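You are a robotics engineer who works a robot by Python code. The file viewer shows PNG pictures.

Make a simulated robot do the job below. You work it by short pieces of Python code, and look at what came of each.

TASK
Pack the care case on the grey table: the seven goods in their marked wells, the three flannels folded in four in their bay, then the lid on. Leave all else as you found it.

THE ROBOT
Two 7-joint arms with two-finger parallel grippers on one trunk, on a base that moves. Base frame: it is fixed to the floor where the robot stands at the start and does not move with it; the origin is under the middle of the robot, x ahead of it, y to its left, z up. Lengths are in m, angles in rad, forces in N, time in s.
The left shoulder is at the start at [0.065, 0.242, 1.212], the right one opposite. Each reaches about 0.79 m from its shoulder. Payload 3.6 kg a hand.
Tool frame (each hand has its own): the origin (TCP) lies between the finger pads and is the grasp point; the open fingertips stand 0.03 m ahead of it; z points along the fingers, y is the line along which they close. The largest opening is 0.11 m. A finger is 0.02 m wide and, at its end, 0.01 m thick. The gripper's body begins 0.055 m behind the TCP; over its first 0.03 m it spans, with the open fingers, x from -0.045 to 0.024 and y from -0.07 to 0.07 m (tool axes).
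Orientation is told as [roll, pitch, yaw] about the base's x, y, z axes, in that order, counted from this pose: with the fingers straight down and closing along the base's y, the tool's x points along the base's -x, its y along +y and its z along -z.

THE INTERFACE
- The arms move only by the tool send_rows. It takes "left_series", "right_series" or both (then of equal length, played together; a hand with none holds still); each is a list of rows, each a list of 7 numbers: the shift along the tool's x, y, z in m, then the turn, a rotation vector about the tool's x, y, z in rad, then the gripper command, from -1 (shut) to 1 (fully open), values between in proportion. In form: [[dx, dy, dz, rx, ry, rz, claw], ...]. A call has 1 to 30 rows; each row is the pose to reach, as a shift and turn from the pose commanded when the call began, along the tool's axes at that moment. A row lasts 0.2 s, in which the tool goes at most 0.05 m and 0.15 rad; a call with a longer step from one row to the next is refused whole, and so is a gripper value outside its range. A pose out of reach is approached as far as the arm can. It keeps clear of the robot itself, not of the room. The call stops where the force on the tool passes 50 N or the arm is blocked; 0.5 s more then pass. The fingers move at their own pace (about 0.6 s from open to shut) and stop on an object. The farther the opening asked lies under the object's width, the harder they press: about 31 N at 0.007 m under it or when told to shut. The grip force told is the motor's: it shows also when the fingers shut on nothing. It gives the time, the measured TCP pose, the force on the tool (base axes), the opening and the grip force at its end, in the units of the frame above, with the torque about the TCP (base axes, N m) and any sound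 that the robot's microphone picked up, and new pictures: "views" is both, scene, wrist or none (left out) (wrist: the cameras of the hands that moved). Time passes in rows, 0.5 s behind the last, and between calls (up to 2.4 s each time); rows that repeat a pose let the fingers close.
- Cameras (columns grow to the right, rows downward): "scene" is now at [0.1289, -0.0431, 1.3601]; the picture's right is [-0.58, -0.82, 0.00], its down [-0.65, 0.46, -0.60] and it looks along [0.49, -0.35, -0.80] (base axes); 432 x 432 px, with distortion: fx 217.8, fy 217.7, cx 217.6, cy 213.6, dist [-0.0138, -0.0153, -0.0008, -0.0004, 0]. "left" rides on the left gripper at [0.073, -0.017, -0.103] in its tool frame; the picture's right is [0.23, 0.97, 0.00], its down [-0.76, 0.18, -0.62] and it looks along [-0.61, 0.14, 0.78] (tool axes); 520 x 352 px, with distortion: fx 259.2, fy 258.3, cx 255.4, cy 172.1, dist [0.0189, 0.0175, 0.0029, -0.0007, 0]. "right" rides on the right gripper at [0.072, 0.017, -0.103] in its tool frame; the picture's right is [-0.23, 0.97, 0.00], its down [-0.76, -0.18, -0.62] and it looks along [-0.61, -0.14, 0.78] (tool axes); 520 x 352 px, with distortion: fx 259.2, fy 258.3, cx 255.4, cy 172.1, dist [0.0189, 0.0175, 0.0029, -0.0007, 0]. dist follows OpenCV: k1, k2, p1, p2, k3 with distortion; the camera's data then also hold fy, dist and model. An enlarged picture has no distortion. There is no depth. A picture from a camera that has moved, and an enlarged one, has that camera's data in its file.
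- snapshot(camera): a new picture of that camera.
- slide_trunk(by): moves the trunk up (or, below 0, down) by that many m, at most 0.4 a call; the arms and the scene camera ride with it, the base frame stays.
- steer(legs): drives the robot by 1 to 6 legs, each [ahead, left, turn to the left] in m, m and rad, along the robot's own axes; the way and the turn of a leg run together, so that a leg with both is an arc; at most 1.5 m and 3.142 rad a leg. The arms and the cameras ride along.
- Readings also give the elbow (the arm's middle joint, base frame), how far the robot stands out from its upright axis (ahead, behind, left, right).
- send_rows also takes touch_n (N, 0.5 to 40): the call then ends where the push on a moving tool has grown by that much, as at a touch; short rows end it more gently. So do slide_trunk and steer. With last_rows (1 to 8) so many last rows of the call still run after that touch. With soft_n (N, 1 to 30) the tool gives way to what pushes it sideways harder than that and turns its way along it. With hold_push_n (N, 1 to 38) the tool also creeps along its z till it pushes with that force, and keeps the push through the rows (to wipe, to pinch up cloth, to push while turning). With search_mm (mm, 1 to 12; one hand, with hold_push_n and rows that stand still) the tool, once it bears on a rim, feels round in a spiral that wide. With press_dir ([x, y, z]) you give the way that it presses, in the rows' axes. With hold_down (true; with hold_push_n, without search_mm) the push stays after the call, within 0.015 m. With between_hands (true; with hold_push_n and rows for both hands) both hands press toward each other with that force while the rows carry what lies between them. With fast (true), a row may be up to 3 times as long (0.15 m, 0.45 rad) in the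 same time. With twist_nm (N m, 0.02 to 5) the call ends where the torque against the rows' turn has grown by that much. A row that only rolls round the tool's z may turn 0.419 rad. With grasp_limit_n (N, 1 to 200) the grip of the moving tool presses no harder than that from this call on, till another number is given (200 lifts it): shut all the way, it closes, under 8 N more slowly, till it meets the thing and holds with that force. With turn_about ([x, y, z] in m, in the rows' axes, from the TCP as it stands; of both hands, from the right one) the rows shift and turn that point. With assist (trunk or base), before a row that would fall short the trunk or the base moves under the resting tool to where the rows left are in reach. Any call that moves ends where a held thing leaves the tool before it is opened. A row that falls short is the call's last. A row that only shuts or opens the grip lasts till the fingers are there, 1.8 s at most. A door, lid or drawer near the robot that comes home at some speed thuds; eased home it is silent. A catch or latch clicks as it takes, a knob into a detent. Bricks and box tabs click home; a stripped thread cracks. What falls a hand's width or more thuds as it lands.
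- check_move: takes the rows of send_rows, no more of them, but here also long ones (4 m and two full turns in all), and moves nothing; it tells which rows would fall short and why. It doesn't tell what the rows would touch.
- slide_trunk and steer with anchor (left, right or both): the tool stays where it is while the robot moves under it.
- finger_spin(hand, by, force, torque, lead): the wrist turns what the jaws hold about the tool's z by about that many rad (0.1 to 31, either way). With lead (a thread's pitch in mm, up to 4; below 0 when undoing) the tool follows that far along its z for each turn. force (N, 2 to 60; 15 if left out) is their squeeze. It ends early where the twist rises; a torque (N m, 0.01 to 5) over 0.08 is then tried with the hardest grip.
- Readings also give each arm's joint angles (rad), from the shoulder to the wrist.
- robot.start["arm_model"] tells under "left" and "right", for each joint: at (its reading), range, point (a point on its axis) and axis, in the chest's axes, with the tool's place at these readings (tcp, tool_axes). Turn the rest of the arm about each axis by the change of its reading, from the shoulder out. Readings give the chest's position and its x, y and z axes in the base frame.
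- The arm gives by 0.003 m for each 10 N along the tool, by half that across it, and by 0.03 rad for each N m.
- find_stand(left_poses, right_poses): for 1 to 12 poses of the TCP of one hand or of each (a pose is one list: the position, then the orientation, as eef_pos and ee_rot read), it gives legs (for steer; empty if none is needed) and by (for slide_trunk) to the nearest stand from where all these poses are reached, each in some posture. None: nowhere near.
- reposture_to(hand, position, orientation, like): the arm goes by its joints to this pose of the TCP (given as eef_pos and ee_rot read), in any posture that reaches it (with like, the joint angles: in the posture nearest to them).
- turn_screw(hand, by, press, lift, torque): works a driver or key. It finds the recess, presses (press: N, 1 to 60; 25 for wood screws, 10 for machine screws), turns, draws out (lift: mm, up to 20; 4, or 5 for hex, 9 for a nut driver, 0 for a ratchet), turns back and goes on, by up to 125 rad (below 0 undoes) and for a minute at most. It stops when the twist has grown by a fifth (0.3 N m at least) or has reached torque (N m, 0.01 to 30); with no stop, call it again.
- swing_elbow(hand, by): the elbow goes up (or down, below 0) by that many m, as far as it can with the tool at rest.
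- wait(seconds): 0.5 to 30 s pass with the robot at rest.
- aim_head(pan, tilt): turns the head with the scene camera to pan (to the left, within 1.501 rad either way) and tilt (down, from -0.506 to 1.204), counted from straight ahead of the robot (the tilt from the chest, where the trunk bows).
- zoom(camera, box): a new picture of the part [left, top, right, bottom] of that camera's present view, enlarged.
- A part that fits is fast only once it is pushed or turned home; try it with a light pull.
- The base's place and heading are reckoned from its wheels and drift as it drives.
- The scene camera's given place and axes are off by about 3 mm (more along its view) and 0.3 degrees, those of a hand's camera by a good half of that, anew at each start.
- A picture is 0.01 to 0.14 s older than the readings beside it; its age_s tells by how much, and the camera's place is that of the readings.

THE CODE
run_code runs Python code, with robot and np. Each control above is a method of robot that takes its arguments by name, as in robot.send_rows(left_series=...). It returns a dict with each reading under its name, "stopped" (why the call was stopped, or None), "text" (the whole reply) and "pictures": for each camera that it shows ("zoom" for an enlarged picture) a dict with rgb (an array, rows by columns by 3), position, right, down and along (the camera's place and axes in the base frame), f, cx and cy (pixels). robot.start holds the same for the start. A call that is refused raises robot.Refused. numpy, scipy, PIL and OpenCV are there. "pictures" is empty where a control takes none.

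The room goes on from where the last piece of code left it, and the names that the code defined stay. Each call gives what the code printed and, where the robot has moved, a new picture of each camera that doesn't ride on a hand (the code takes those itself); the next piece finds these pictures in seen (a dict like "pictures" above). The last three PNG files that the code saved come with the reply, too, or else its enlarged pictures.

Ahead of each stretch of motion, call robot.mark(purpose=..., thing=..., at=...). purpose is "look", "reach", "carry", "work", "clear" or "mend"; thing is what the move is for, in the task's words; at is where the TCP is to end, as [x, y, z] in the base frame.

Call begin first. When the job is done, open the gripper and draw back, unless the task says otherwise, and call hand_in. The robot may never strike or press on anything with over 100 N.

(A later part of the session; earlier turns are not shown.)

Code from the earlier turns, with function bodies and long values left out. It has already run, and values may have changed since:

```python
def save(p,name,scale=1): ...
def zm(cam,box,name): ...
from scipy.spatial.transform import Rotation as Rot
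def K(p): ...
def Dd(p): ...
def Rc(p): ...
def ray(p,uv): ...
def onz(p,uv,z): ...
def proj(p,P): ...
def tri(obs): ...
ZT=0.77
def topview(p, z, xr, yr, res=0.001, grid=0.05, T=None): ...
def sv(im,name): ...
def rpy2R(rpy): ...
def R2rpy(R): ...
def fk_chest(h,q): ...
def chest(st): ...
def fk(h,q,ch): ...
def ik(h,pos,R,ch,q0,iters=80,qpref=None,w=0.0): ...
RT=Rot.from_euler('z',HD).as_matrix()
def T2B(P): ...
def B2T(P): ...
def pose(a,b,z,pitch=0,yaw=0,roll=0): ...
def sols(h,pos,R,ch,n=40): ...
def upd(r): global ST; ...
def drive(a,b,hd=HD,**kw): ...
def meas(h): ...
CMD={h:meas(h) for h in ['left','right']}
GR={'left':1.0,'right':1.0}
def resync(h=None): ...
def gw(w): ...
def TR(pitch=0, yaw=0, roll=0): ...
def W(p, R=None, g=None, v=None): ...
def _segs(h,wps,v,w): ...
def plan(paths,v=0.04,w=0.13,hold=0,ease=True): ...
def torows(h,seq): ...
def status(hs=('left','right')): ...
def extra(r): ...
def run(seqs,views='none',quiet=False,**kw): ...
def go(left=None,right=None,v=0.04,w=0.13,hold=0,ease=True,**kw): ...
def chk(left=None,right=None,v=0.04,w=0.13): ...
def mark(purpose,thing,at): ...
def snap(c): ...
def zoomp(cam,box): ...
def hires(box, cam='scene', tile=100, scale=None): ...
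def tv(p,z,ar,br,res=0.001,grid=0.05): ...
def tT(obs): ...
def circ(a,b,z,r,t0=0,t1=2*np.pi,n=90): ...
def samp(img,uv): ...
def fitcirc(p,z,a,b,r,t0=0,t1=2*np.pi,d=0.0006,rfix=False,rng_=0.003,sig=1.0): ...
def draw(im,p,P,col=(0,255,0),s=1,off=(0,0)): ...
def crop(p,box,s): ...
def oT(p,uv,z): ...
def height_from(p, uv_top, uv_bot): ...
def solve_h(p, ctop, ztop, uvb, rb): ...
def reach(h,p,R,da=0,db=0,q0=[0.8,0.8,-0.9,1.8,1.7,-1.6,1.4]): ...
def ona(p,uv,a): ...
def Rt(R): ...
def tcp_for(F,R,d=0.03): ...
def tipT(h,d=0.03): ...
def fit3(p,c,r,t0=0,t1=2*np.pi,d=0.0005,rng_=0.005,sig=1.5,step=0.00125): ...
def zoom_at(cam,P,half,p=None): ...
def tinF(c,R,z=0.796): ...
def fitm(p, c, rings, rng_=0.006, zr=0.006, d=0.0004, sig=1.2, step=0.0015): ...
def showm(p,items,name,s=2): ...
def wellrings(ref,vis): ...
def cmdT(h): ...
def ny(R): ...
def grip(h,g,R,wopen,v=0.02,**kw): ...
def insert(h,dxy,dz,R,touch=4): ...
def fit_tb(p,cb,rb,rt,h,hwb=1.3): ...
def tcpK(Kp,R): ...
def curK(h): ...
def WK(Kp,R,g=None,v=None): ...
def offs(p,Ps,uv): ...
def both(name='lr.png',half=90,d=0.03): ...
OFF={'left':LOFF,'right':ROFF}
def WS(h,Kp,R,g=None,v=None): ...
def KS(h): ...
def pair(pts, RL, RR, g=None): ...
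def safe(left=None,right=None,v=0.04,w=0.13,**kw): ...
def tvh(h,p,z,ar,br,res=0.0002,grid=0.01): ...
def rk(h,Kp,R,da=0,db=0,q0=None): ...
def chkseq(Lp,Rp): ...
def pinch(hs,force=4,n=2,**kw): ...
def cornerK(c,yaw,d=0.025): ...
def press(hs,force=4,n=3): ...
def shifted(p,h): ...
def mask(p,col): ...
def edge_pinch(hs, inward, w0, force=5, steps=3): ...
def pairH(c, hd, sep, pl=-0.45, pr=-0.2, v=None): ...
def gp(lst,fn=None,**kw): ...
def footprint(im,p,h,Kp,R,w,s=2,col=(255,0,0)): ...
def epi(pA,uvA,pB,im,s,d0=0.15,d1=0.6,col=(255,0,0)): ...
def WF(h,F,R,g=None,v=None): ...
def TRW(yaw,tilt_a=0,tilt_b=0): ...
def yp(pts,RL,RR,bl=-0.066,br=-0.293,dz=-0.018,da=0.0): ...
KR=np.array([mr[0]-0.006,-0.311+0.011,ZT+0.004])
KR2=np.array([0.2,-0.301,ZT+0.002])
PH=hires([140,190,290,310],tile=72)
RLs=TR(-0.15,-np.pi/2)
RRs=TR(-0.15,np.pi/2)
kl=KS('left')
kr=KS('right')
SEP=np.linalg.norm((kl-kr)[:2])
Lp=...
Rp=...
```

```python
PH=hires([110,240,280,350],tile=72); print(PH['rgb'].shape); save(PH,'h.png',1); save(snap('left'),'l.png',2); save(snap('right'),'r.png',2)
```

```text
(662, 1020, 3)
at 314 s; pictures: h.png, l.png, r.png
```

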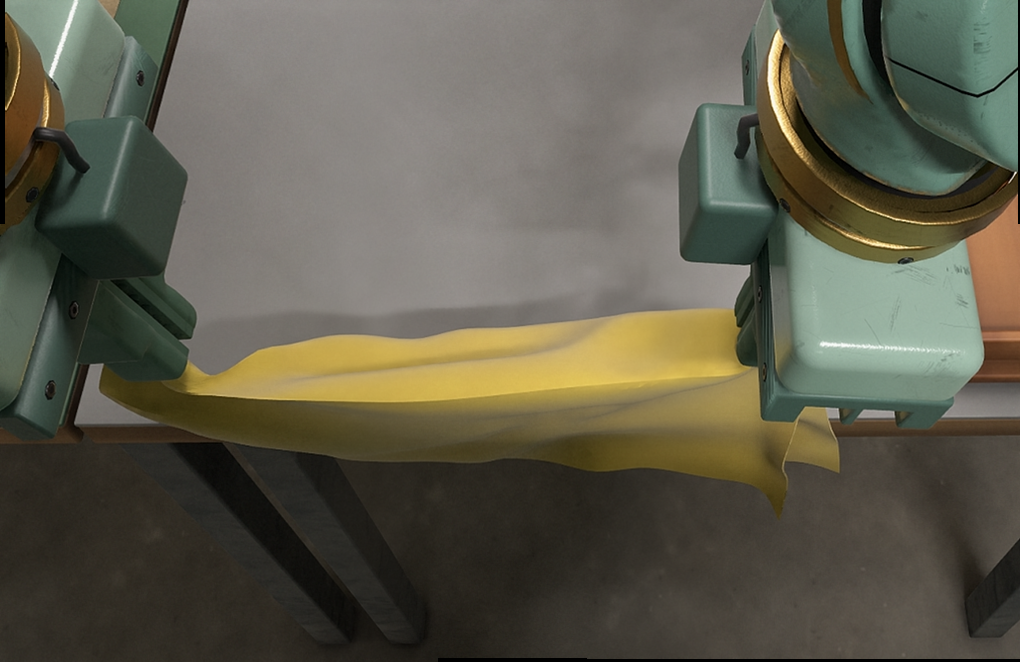

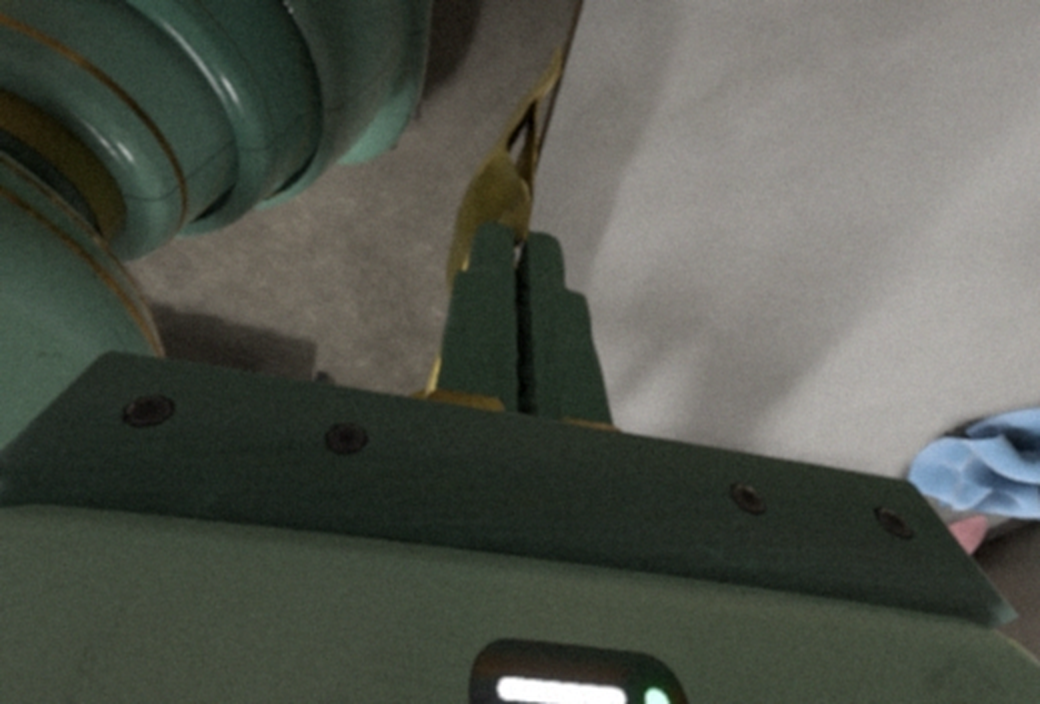

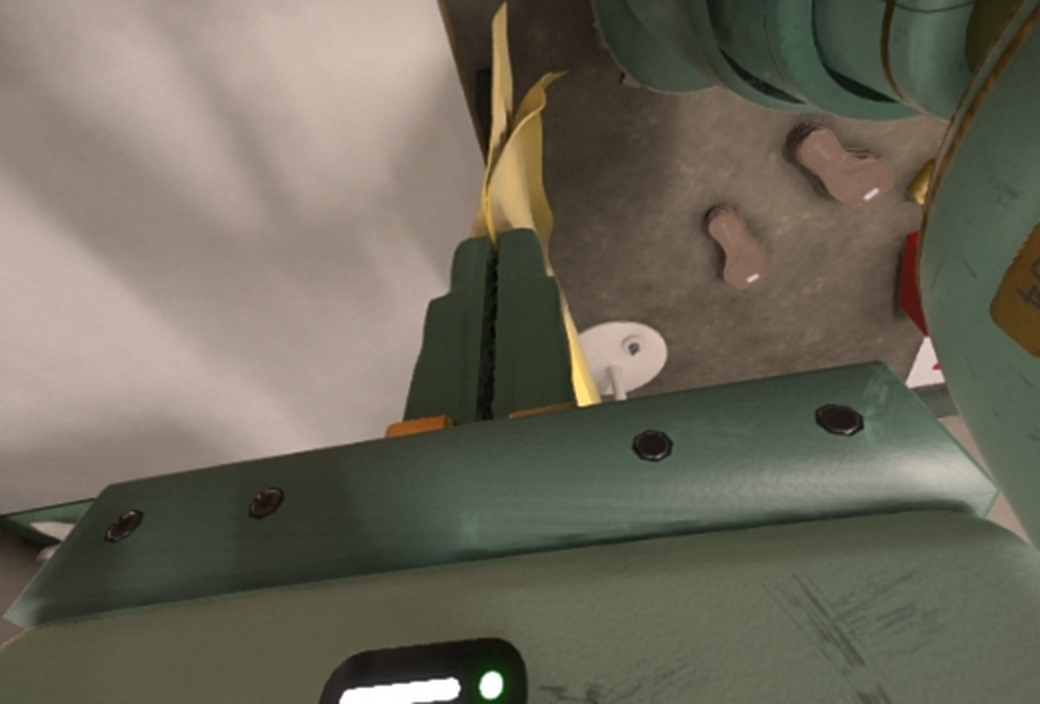

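```python
def RB(R,t): return RT@Rot.from_euler('y',t).as_matrix()@RT.T@R
S2=SEP+0.003
def sp(pts,g=-1.0):
    return dict(left=[WS('left',[p[0],-0.066,ZT+p[1]],RB(RLs,p[2]),g,p[3] if len(p)>3 else None) for p in pts],right=[WS('right',[p[0],-0.066-S2,ZT+p[1]],RB(RRs,p[2]),g,p[3] if len(p)>3 else None) for p in pts])
mark('work','yellow flannel: lay the first fold',tcpK(np.array([0.18,-0.30,ZT+0.008])+OFF['right'],RRs))
r=safe(**sp([(-0.022,0.095,0),(-0.005,0.07,0.05),(0.06,0.045,0.2),(0.13,0.022,0.35),(0.18,0.009,0.4,0.018)]),v=0.025)
PH=hires([130,190,290,320],tile=72); save(PH,'h.png',1); both(half=110)
```

```text
CHECK 14 rows: every row is in reach
L T [ 0.1863 -0.0874  0.8164] rpy [-0.407 -0.138 -1.517] F [ 0.   0.4 -0.2] w 0.0019 gf 9.5 q [ 1.16  0.28 -1.19  0.82  2.05 -2.03 -0.38] elb [0.   0.05 1.06]
R T [ 0.1895 -0.2939  0.8177] rpy [ 0.401 -0.14   1.515] F [-2.5  2.6  1.8] w 0.0016 gf 30.7 q [ 1.31 -0.04 -1.59  0.49  2.29 -1.8  -0.48] elb [ 0.02 -0.44  1.09]
  >> left joints allow a turn about the tool's z of: [2.618, -3.665]
  >> right joints allow a turn about the tool's z of: [3.491, -2.443]
at 317 s; pictures: scene, h.png, lr.png
```

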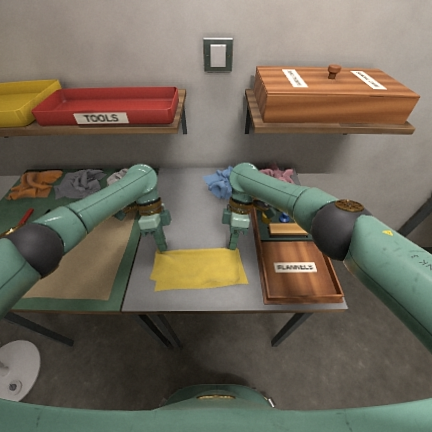

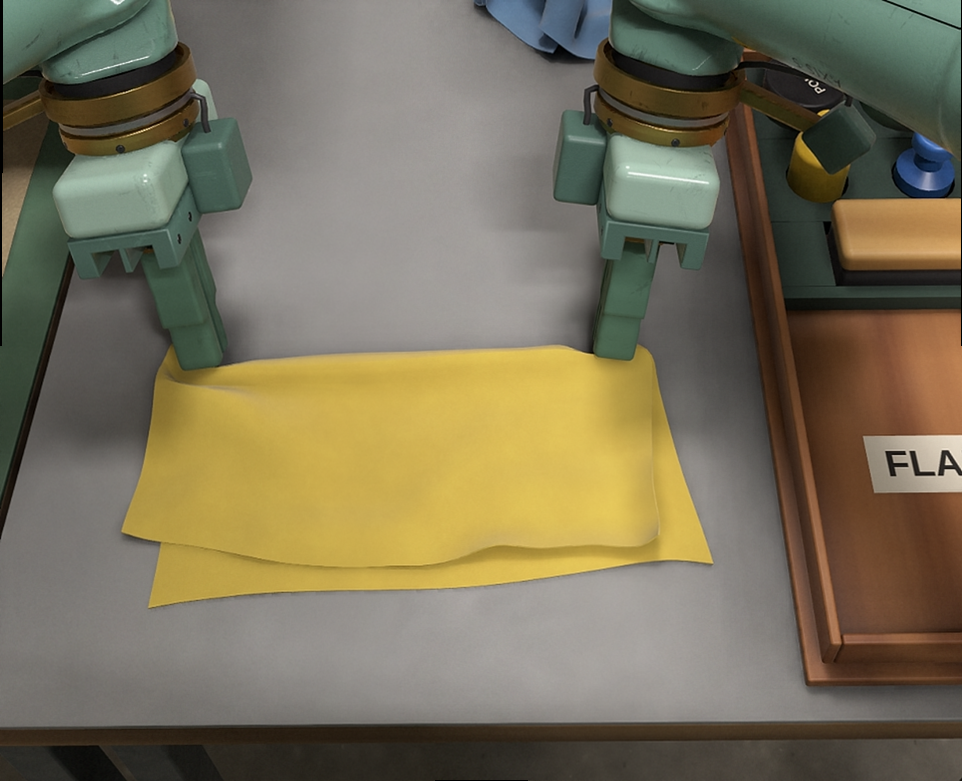

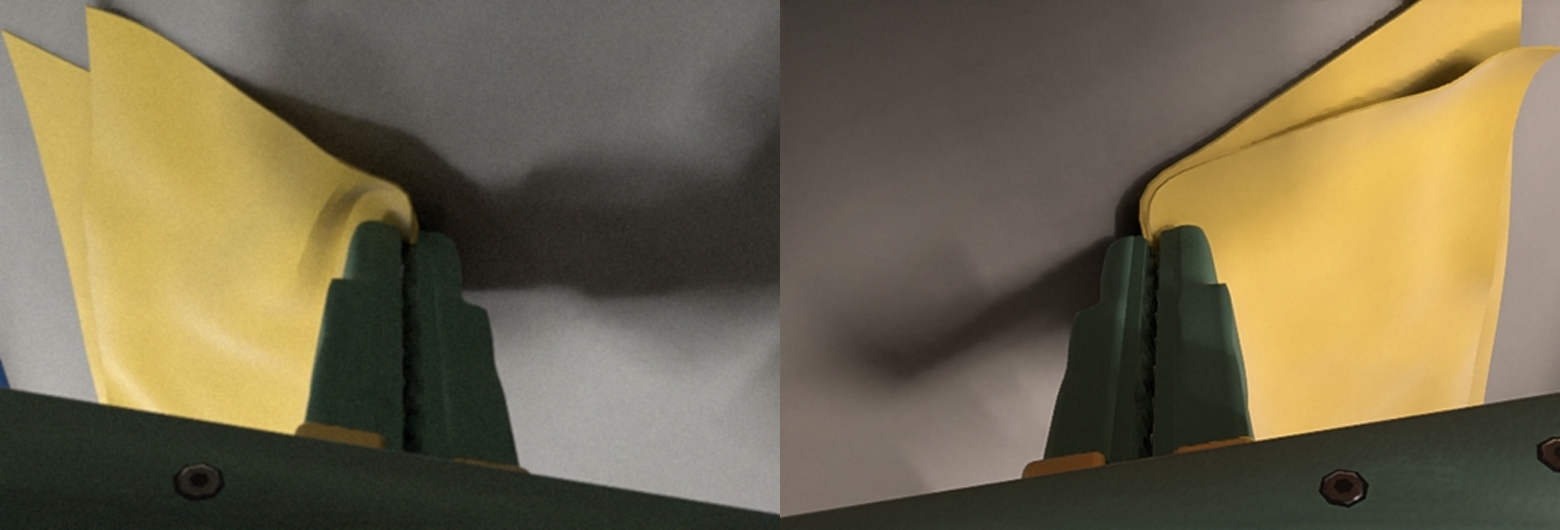

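```python
mark('clear','yellow flannel',tcpK(np.array([0.15,-0.30,ZT+0.08])+OFF['right'],RRs))
a=sp([(0.184,0.011,0.4,0.002)],gw(0.022)); b=sp([(0.205,0.045,0.3),(0.19,0.08,0.1)],gw(0.028))
r=safe(left=a['left']+b['left'],right=a['right']+b['right'],v=0.025)
PH=hires([130,190,290,320],tile=72); save(PH,'h.png',1); im=tv(PH,ZT+0.004,(-0.0,0.25),(-0.40,0.0),res=0.0004); sv(im,'t.png'); save(snap('right'),'r.png',2)
```

```text
CHECK 7 rows: every row is in reach
L T [ 0.1881 -0.0869  0.8893] rpy [-0.107 -0.149 -1.552] F [0.1 0.7 0. ] w 0.0291 gf 0.0 q [ 1.18  0.52 -1.17  1.41  1.91 -1.92 -0.15] elb [-0.02  0.13  1.08]
R T [ 0.1909 -0.2941  0.891 ] rpy [ 0.1   -0.148  1.561] F [-2.   2.2  2.3] w 0.0291 gf 0.0 q [ 1.49  0.27 -1.68  1.25  2.05 -1.53 -0.16] elb [ 0.03 -0.54  1.14]
  >> left joints allow a turn about the tool's z of: [2.967, -3.316]
  >> right joints allow a turn about the tool's z of: [3.665, -2.967]
at 319 s; pictures: scene, h.png, t.png, r.png
```

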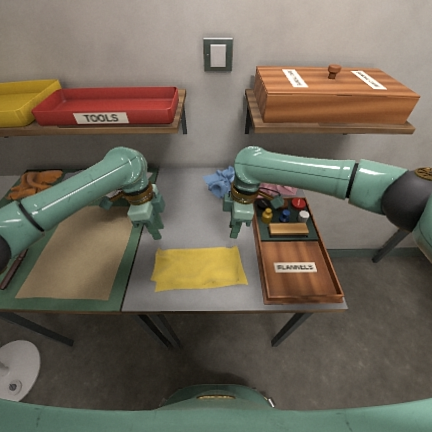

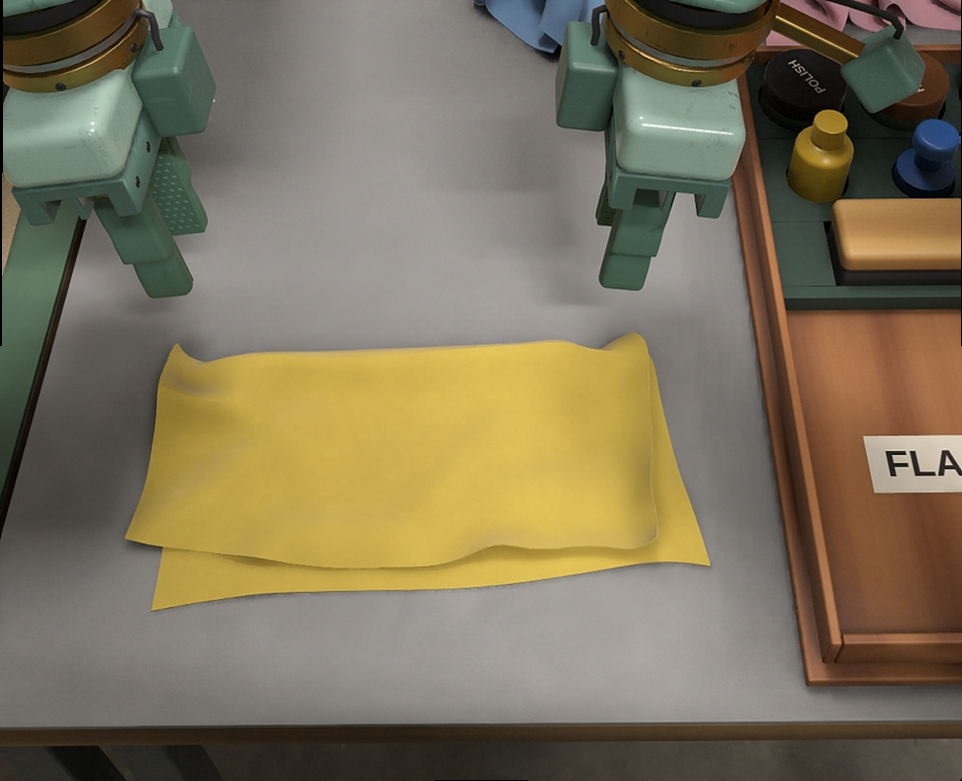

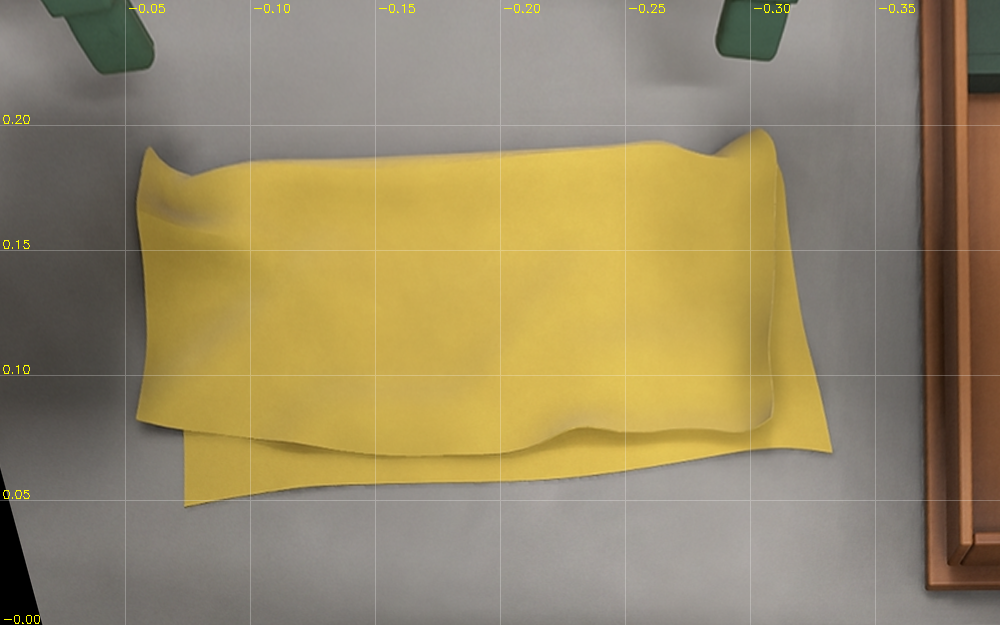

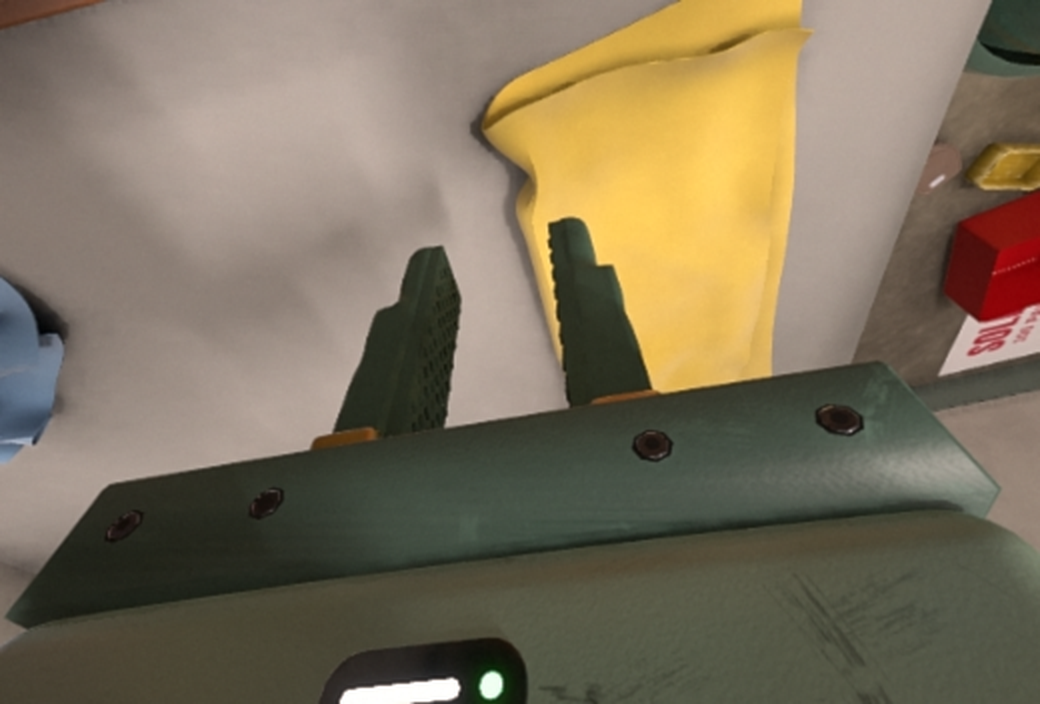

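```python
RLp=TR(-0.08,-np.pi/2); RRp=TR(-0.08,np.pi/2)
KL=np.array([0.108,-0.068,ZT+0.005]); KR=np.array([0.18,-0.303,ZT+0.006])
mark('work','yellow flannel: even up the first fold',tcpK(KL+OFF['left']+[-0.025,-0.011,0],RLp))
r=safe(left=[WS('left',KL+[0.01,0,0.025],RLp,gw(0.004)),WS('left',KL,RLp,gw(0.004),0.012)],right=[WS('right',KR+[-0.008,0,0.025],RRp,gw(0.004)),WS('right',KR,RRp,gw(0.004),0.012)],v=0.03,quiet=True)
def slide(moves,force,n0=3,step=0.008,nend=0,**kw):
    n=int(np.ceil(max(np.linalg.norm(m) for m in moves.values())/step)); seqs={}
    for h,m in moves.items():
        p,R=CMD[h]; d=RT@np.array([m[0],m[1],0.0])
        seqs[h]=[(p,R,GR[h])]*n0+[(p+d*(i+1)/n,R,GR[h]) for i in range(n)]+[(p+d,R,GR[h])]*nend
    d=np.mean([CMD[h][1].T@np.array([0,0,-1.0]) for h in moves],axis=0); d/=np.linalg.norm(d)
    r=run(seqs,hold_push_n=force,press_dir=[float(x) for x in d],**kw)
    for h in moves: print(h,'K',KS(h)-[0,0,ZT])
    return r
r=slide({'left':(-0.026,-0.012),'right':(0,0)},5)
PH=hires([130,190,290,320],tile=72); save(PH,'h.png',1); im=tv(PH,ZT+0.004,(-0.0,0.25),(-0.40,0.0),res=0.0004); sv(im,'t.png'); save(snap('left'),'l.png',2)
```

```text
CHECK 7 rows: every row is in reach
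  >> left joints allow a turn about the tool's z of: [2.967, -2.967]
  >> right joints allow a turn about the tool's z of: [3.491, -2.793]
L T [ 0.077  -0.1028  0.8117] rpy [-0.003 -0.077 -1.573] F [1.5 1.5 5.6] w 0.0038 gf 0.0 q [ 0.93  0.64 -1.29  1.84  1.52 -1.75  0.09] elb [-0.07  0.16  1.03]
R T [ 0.178  -0.2966  0.8149] rpy [ 0.002 -0.08   1.568] F [-2.5  2.8  4.6] w 0.0042 gf 0.6 q [ 1.37  0.24 -1.75  1.25  1.77 -1.37 -0.12] elb [ 0.02 -0.54  1.11]
  >> left joints allow a turn about the tool's z of: [2.967, -2.793]
  >> right joints allow a turn about the tool's z of: [3.491, -2.793]
left K [ 0.0829 -0.0791  0.0005]
right K [ 0.1799 -0.3032  0.0012]
at 323 s; pictures: scene, h.png, t.png, l.png
```

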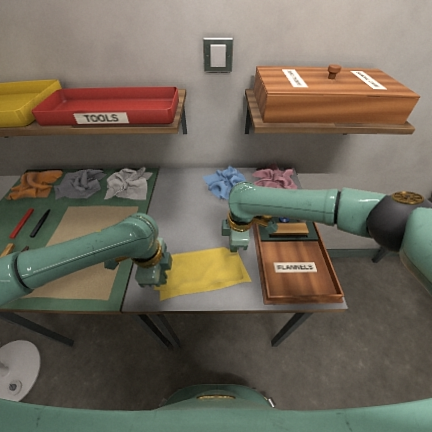

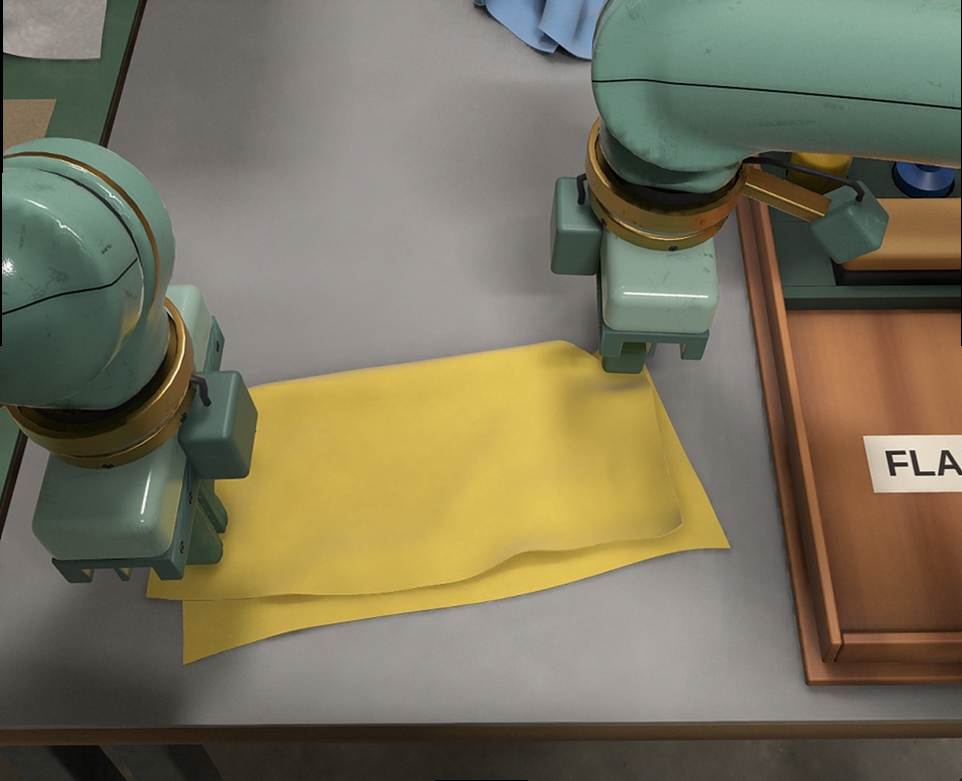

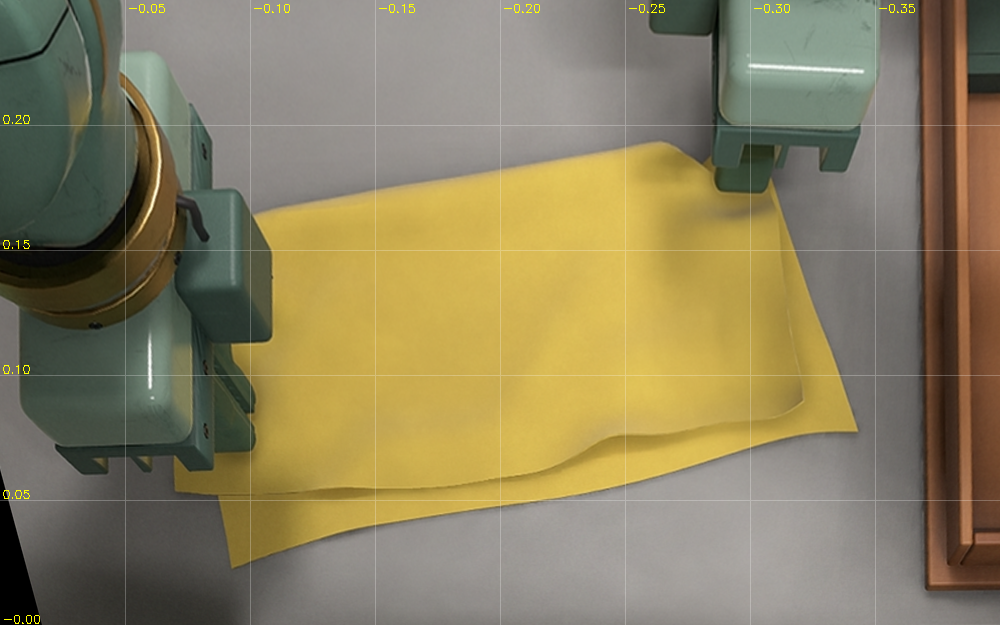

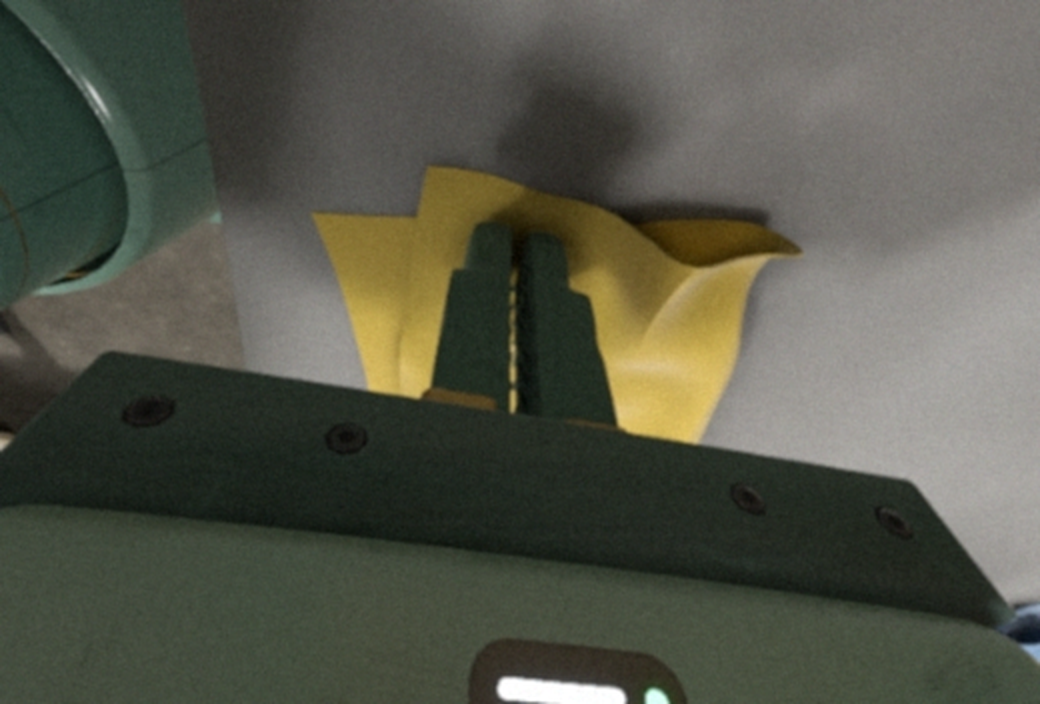

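```python
hd=0.157; e=np.array([np.cos(hd),np.sin(hd),0])
KN=np.array([0.052,-0.208,ZT+0.004]); KF=np.array([0.168,-0.190,ZT+0.005])
RLf=TR(-0.15,hd-np.pi); RRn=TR(-0.3,hd)
kl=KS('left'); kr=KS('right')
mark('reach','yellow flannel: middle of the strip',tcpK(KN+OFF['right'],RRn))
Lp=[WS('left',kl+[0.003,0,0.03],RLp,gw(0.01),0.02),WS('left',[0.14,-0.11,ZT+0.055],TR(-0.12,-2.3),gw(0.03)),WS('left',KF+[0,0,0.04],RLf,gw(0.03))]
Rp=[WS('right',kr+[-0.003,0,0.03],RRp,gw(0.01),0.02),WS('right',[0.08,-0.28,ZT+0.055],TR(-0.2,0.85),gw(0.03)),WS('right',KN+[0,0,0.035],RRn,gw(0.03))]
r=safe(left=Lp,right=Rp,v=0.03,w=0.14)
PH=hires([130,190,290,320],tile=72); im=tv(PH,ZT+0.004,(-0.0,0.25),(-0.40,0.0),res=0.0004); sv(im,'t.png')
PL=snap('left'); PR=snap('right')
sv(np.hstack([tvh('left',PL,ZT+0.005,(0.0,0.22),(-0.36,-0.04),res=0.0004,grid=0.02),tvh('right',PR,ZT+0.003,(0.0,0.22),(-0.36,-0.04),res=0.0004,grid=0.02)]),'lr.png')
```

```text
CHECK 13 rows: every row is in reach
L T [ 0.1561 -0.2074  0.8549] rpy [ 0.002 -0.152 -2.988] F [ 0.7  1.3 -0.2] w 0.0285 gf 0.1 q [ 1.15  0.18 -1.25  1.26  1.81 -2.02 -1.32] elb [0.   0.02 1.05]
R T [ 0.0498 -0.2103  0.8526] rpy [ 0.    -0.302  0.158] F [-4.9  1.3  0. ] w 0.0285 gf 0.0 q [ 1.43  0.1  -1.9   1.83  1.38 -1.6   2.21] elb [ 0.03 -0.49  1.12]
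  >> left joints allow a turn about the tool's z of: [1.745, -4.887]
  >> right joints allow a turn about the tool's z of: [0.873, -5.236]
at 326 s; pictures: scene, t.png, lr.png
```

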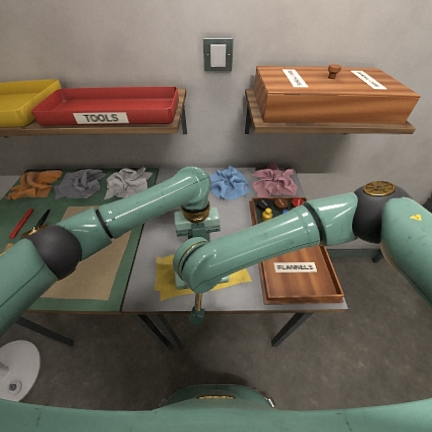

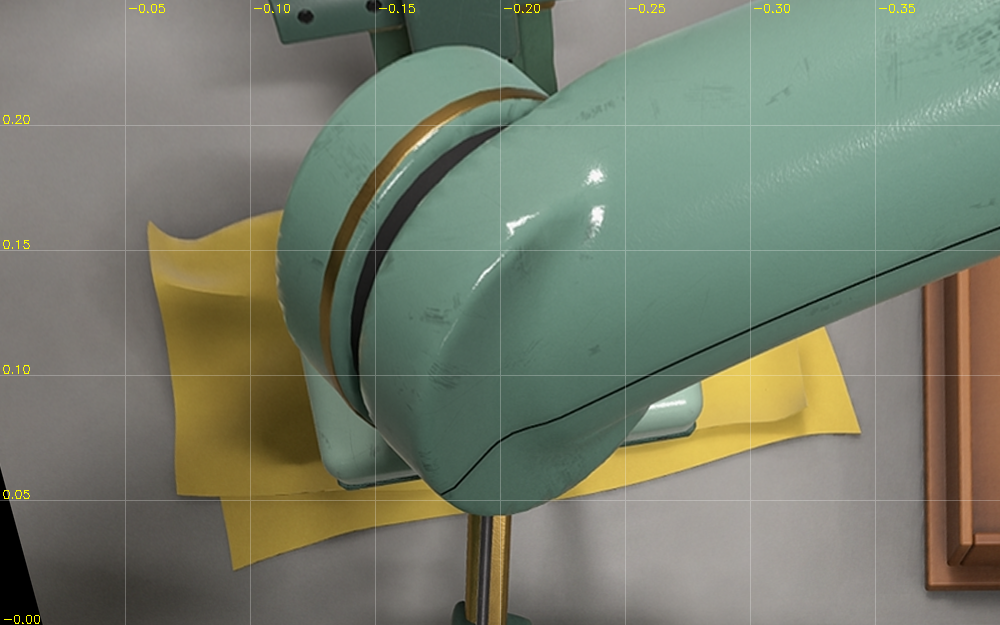

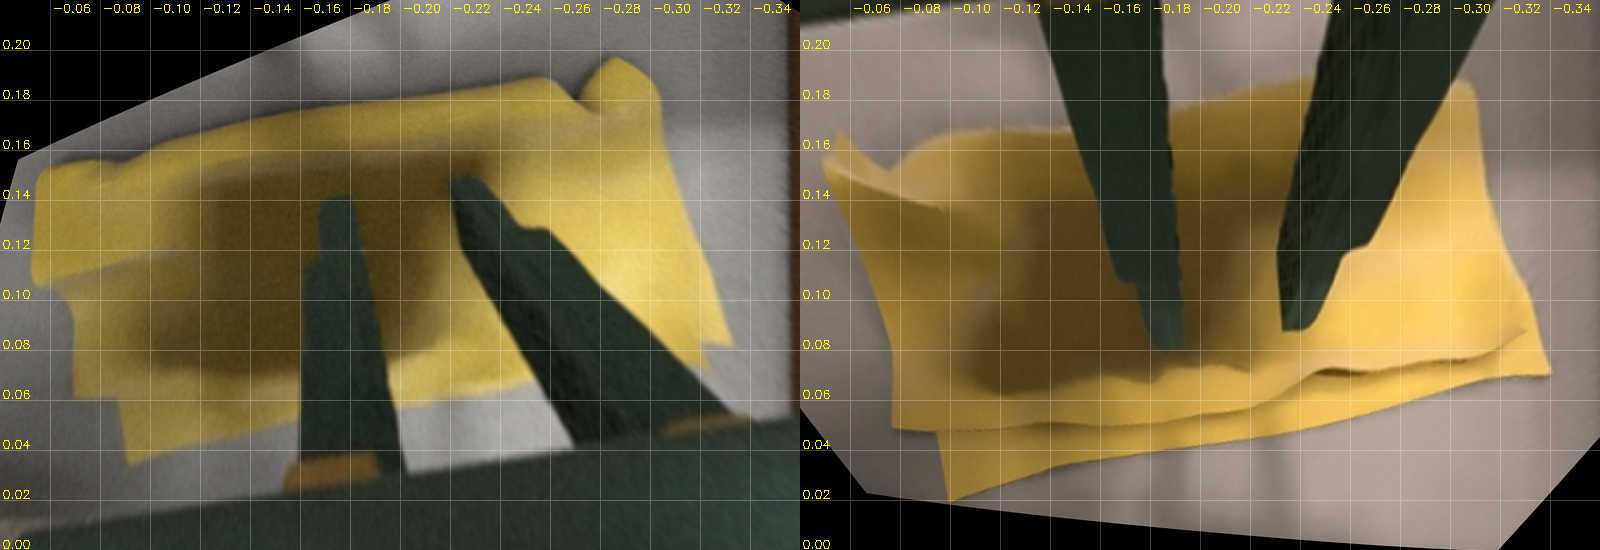

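```python
KN=np.array([0.047,-0.210,ZT+0.003]); KF=np.array([0.168,-0.187,ZT+0.005])
mark('work','yellow flannel: pinch the second fold',tcpK(KN+OFF['right'],RRn))
r=safe(left=[WS('left',KF,RLf,gw(0.03))],right=[WS('right',KN,RRn,gw(0.03))],v=0.015)
r=pinch(['left','right'],6,n=4)
both(half=80); save(snap('left'),'l.png',2); save(snap('right'),'r.png',2)
```

```text
CHECK 4 rows: every row is in reach
L T [ 0.1554 -0.2038  0.8146] rpy [ 0.004 -0.15  -2.987] F [0.7 1.1 0.3] w 0.0285 gf 0.1 q [ 1.08  0.16 -1.25  1.18  1.69 -1.92 -1.44] elb [-0.01  0.02  1.04]
R T [ 0.0448 -0.2121  0.8166] rpy [ 0.002 -0.302  0.16 ] F [-5.2  1.4 -0.2] w 0.0285 gf 0.1 q [ 1.35  0.1  -1.94  1.77  1.28 -1.55  2.19] elb [ 0.02 -0.49  1.1 ]
  >> left joints allow a turn about the tool's z of: [1.571, -4.538]
  >> right joints allow a turn about the tool's z of: [0.873, -5.411]
L T [ 0.1559 -0.2041  0.8133] rpy [ 0.005 -0.148 -2.988] F [0.9 1.6 5.8] w 0.0016 gf 1.7 q [ 1.08  0.16 -1.25  1.17  1.68 -1.92 -1.44] elb [-0.01  0.02  1.04]
R T [ 0.0451 -0.2115  0.8146] rpy [ 0.004 -0.302  0.16 ] F [-4.9  1.8  5.6] w 0.0 gf 0.3 q [ 1.35  0.1  -1.94  1.76  1.28 -1.55  2.18] elb [ 0.02 -0.49  1.09]
  >> left joints allow a turn about the tool's z of: [1.571, -4.538]
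  >> right joints allow a turn about the tool's z of: [0.873, -5.411]
left K [ 0.1673 -0.1874  0.0017]
right K [ 0.0465 -0.2105 -0.    ]
at 333 s; pictures: scene, lr.png, l.png, r.png
```

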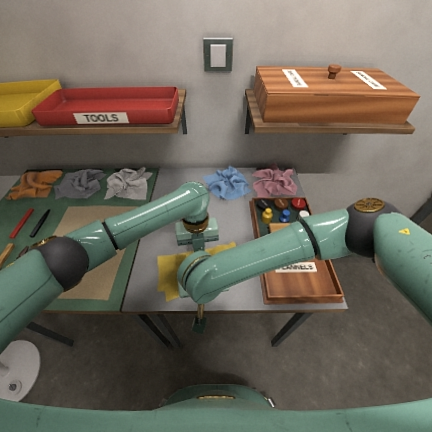

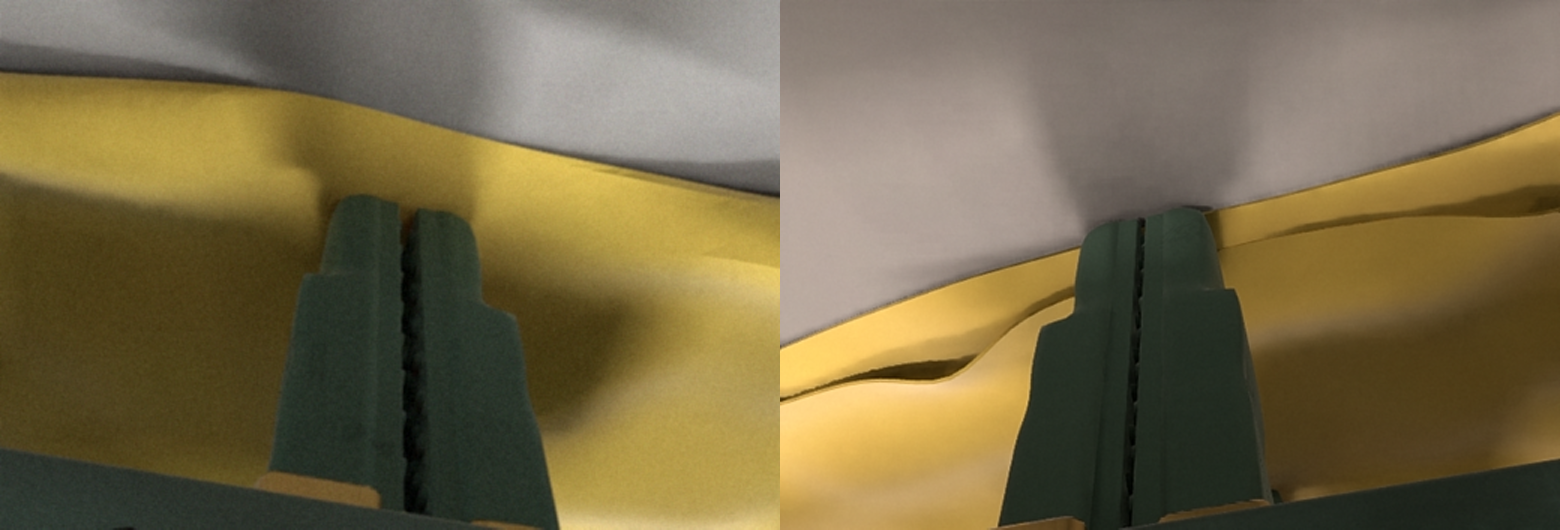

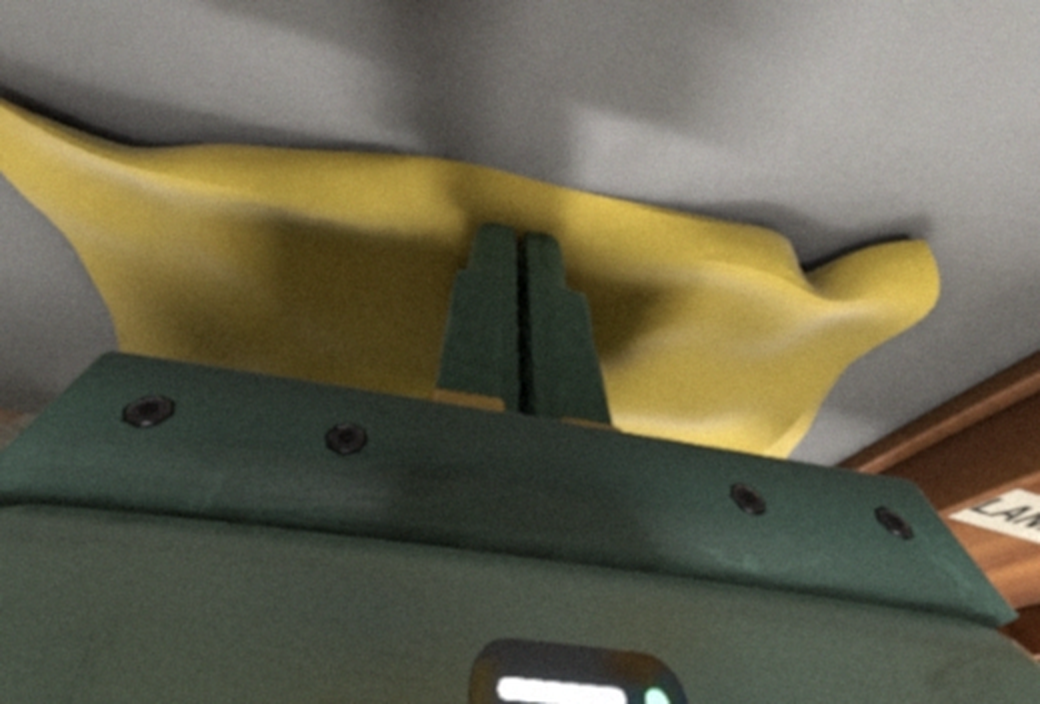

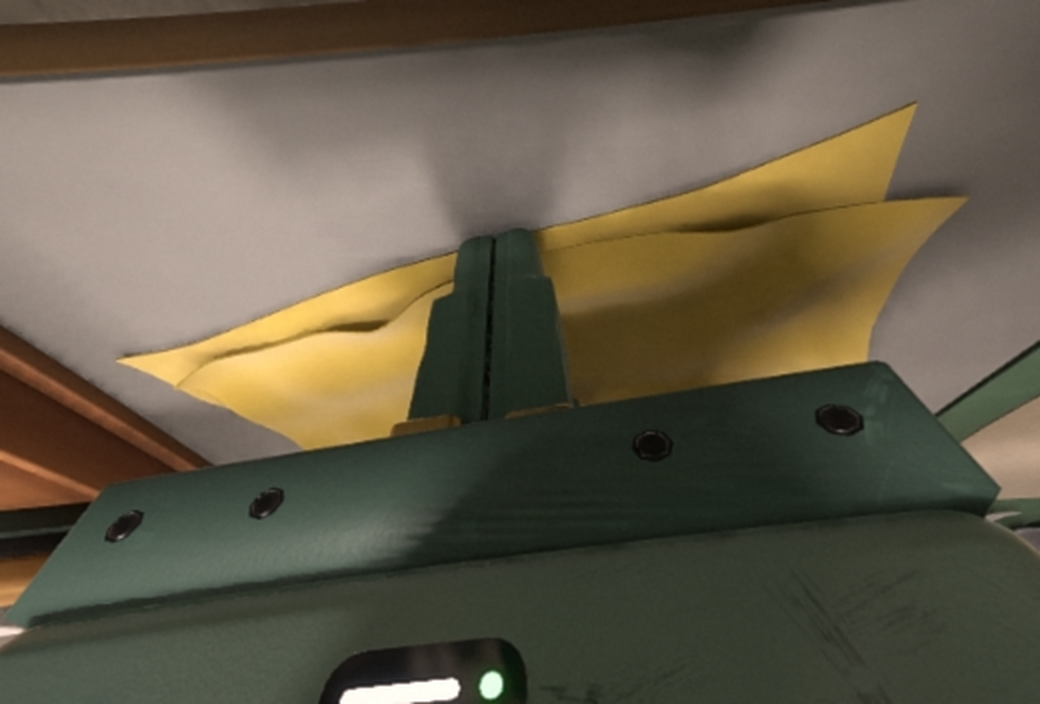

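```python
KN=np.array([0.0535,-0.2095,ZT+0.003]); KF=np.array([0.173,-0.1865,ZT+0.005])
mark('mend','yellow flannel: pinch the second fold again',tcpK(KN+OFF['right'],RRn))
kl=KS('left'); kr=KS('right')
r=go(left=[WS('left',kl+[0,0,0.007],RLf,gw(0.012),0.007),WS('left',KF+[0,0,0.004],RLf,gw(0.044),0.004),WS('left',KF,RLf,gw(0.044),0.004)],
     right=[WS('right',kr+[0,0,0.008],RRn,gw(0.012),0.008),WS('right',KN+[0,0,0.005],RRn,gw(0.044),0.004),WS('right',KN,RRn,gw(0.044),0.005)],ease=False)
both('lr0.png',half=80)
r=pinch(['left','right'],9,n=4)
both(half=80)
```

```text
L T [ 0.1611 -0.2031  0.814 ] rpy [-0.004 -0.155 -2.98 ] F [0.9 1.  0.3] w 0.0435 gf 0.1 q [ 1.09  0.14 -1.24  1.13  1.69 -1.92 -1.45] elb [-0.    0.01  1.04]
R T [ 0.0527 -0.211   0.8161] rpy [-0.004 -0.3    0.162] F [-5.   0.9  0.2] w 0.0442 gf 0.0 q [ 1.35  0.09 -1.93  1.74  1.29 -1.54  2.15] elb [ 0.02 -0.49  1.1 ]
  >> left joints allow a turn about the tool's z of: [1.571, -4.538]
  >> right joints allow a turn about the tool's z of: [0.873, -5.411]
L T [ 0.1616 -0.2035  0.8135] rpy [ 0.    -0.152 -2.982] F [0.7 0.5 9.3] w 0.0016 gf 31.0 q [ 1.09  0.14 -1.24  1.13  1.68 -1.91 -1.46] elb [-0.    0.01  1.04]
R T [ 0.0524 -0.2103  0.8153] rpy [ 0.002 -0.303  0.16 ] F [-4.4  1.9  8.1] w 0.0058 gf 3.2 q [ 1.35  0.09 -1.93  1.74  1.28 -1.54  2.15] elb [ 0.02 -0.49  1.09]
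  >> left joints allow a turn about the tool's z of: [1.396, -4.538]
  >> right joints allow a turn about the tool's z of: [1.571, -5.411]
left K [ 0.1728 -0.1866  0.0018]
right K [ 0.0538 -0.2093  0.0007]
at 341 s; pictures: scene, lr0.png, lr.png
```

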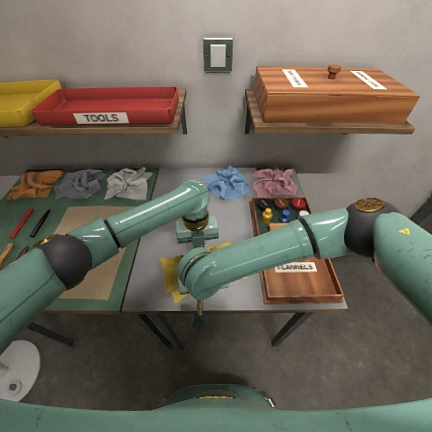

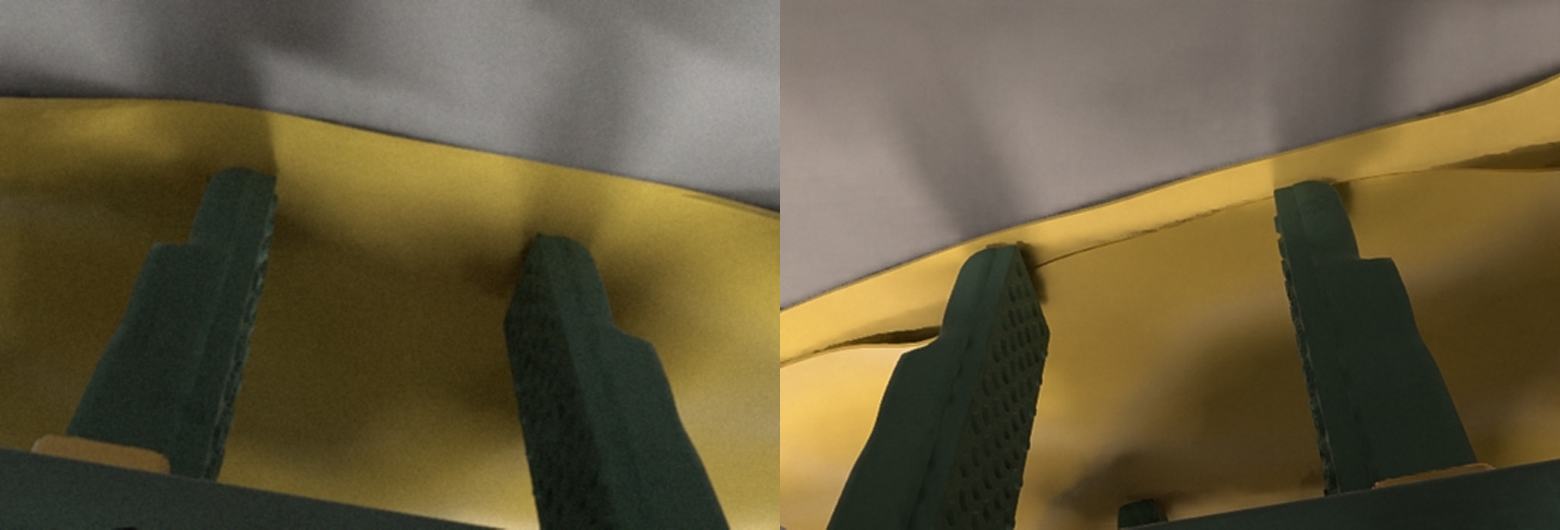

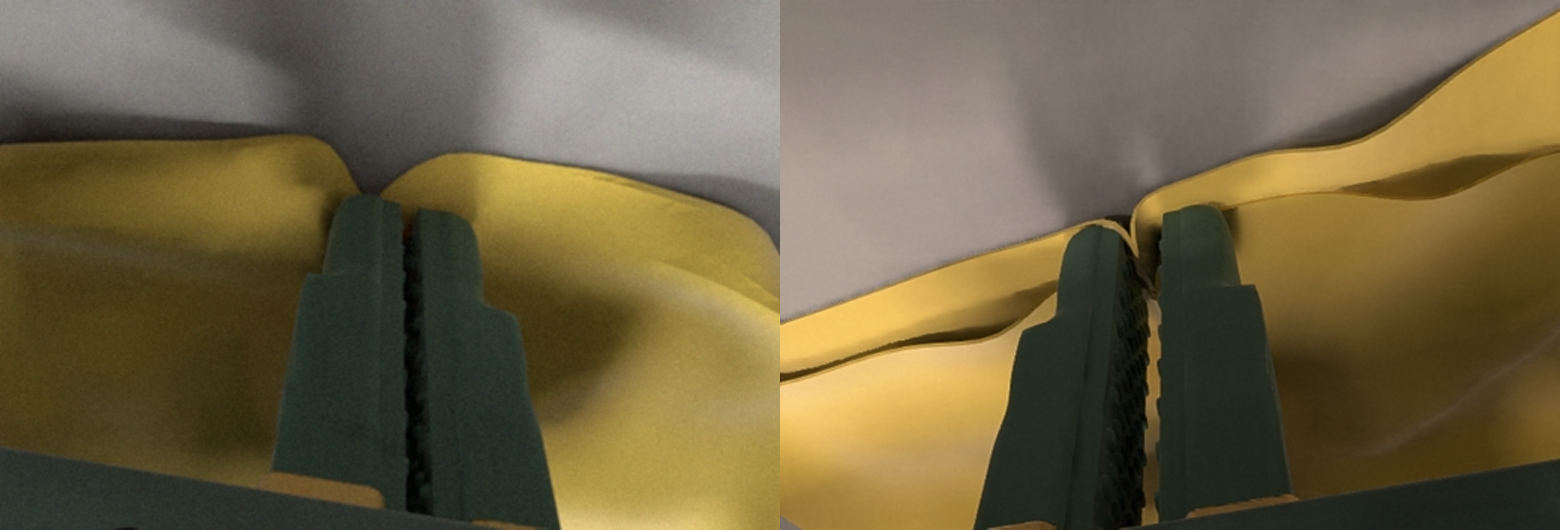

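```python
kl=KS('left'); kr=KS('right')
mark('work','yellow flannel: second fold',tcpK(kr+[0,0,0.03]+OFF['right'],RRn))
r=go(left=[WS('left',kl+[0,0,0.028],RLf,-1.0)],right=[WS('right',kr+[0,0,0.028],RRn,-1.0)],v=0.012)
save(snap('left'),'l.png',2); save(snap('right'),'r.png',2); PH=hires([130,190,290,320],tile=72); save(PH,'h.png',1)
```

```text
L T [ 0.1619 -0.2028  0.8377] rpy [-0.003 -0.155 -2.98 ] F [ 0.8  0.8 -0.2] w 0.0016 gf 31.3 q [ 1.12  0.16 -1.24  1.19  1.76 -1.98 -1.39] elb [0.   0.02 1.05]
R T [ 0.054  -0.2107  0.8398] rpy [-0.007 -0.293  0.155] F [-5.3  1.  -0.1] w 0.0029 gf 30.8 q [ 1.4   0.1  -1.9   1.78  1.36 -1.59  2.17] elb [ 0.03 -0.49  1.11]
  >> left joints allow a turn about the tool's z of: [1.571, -4.538]
  >> right joints allow a turn about the tool's z of: [0.873, -5.236]
at 342 s; pictures: scene, l.png, r.png, h.png
```

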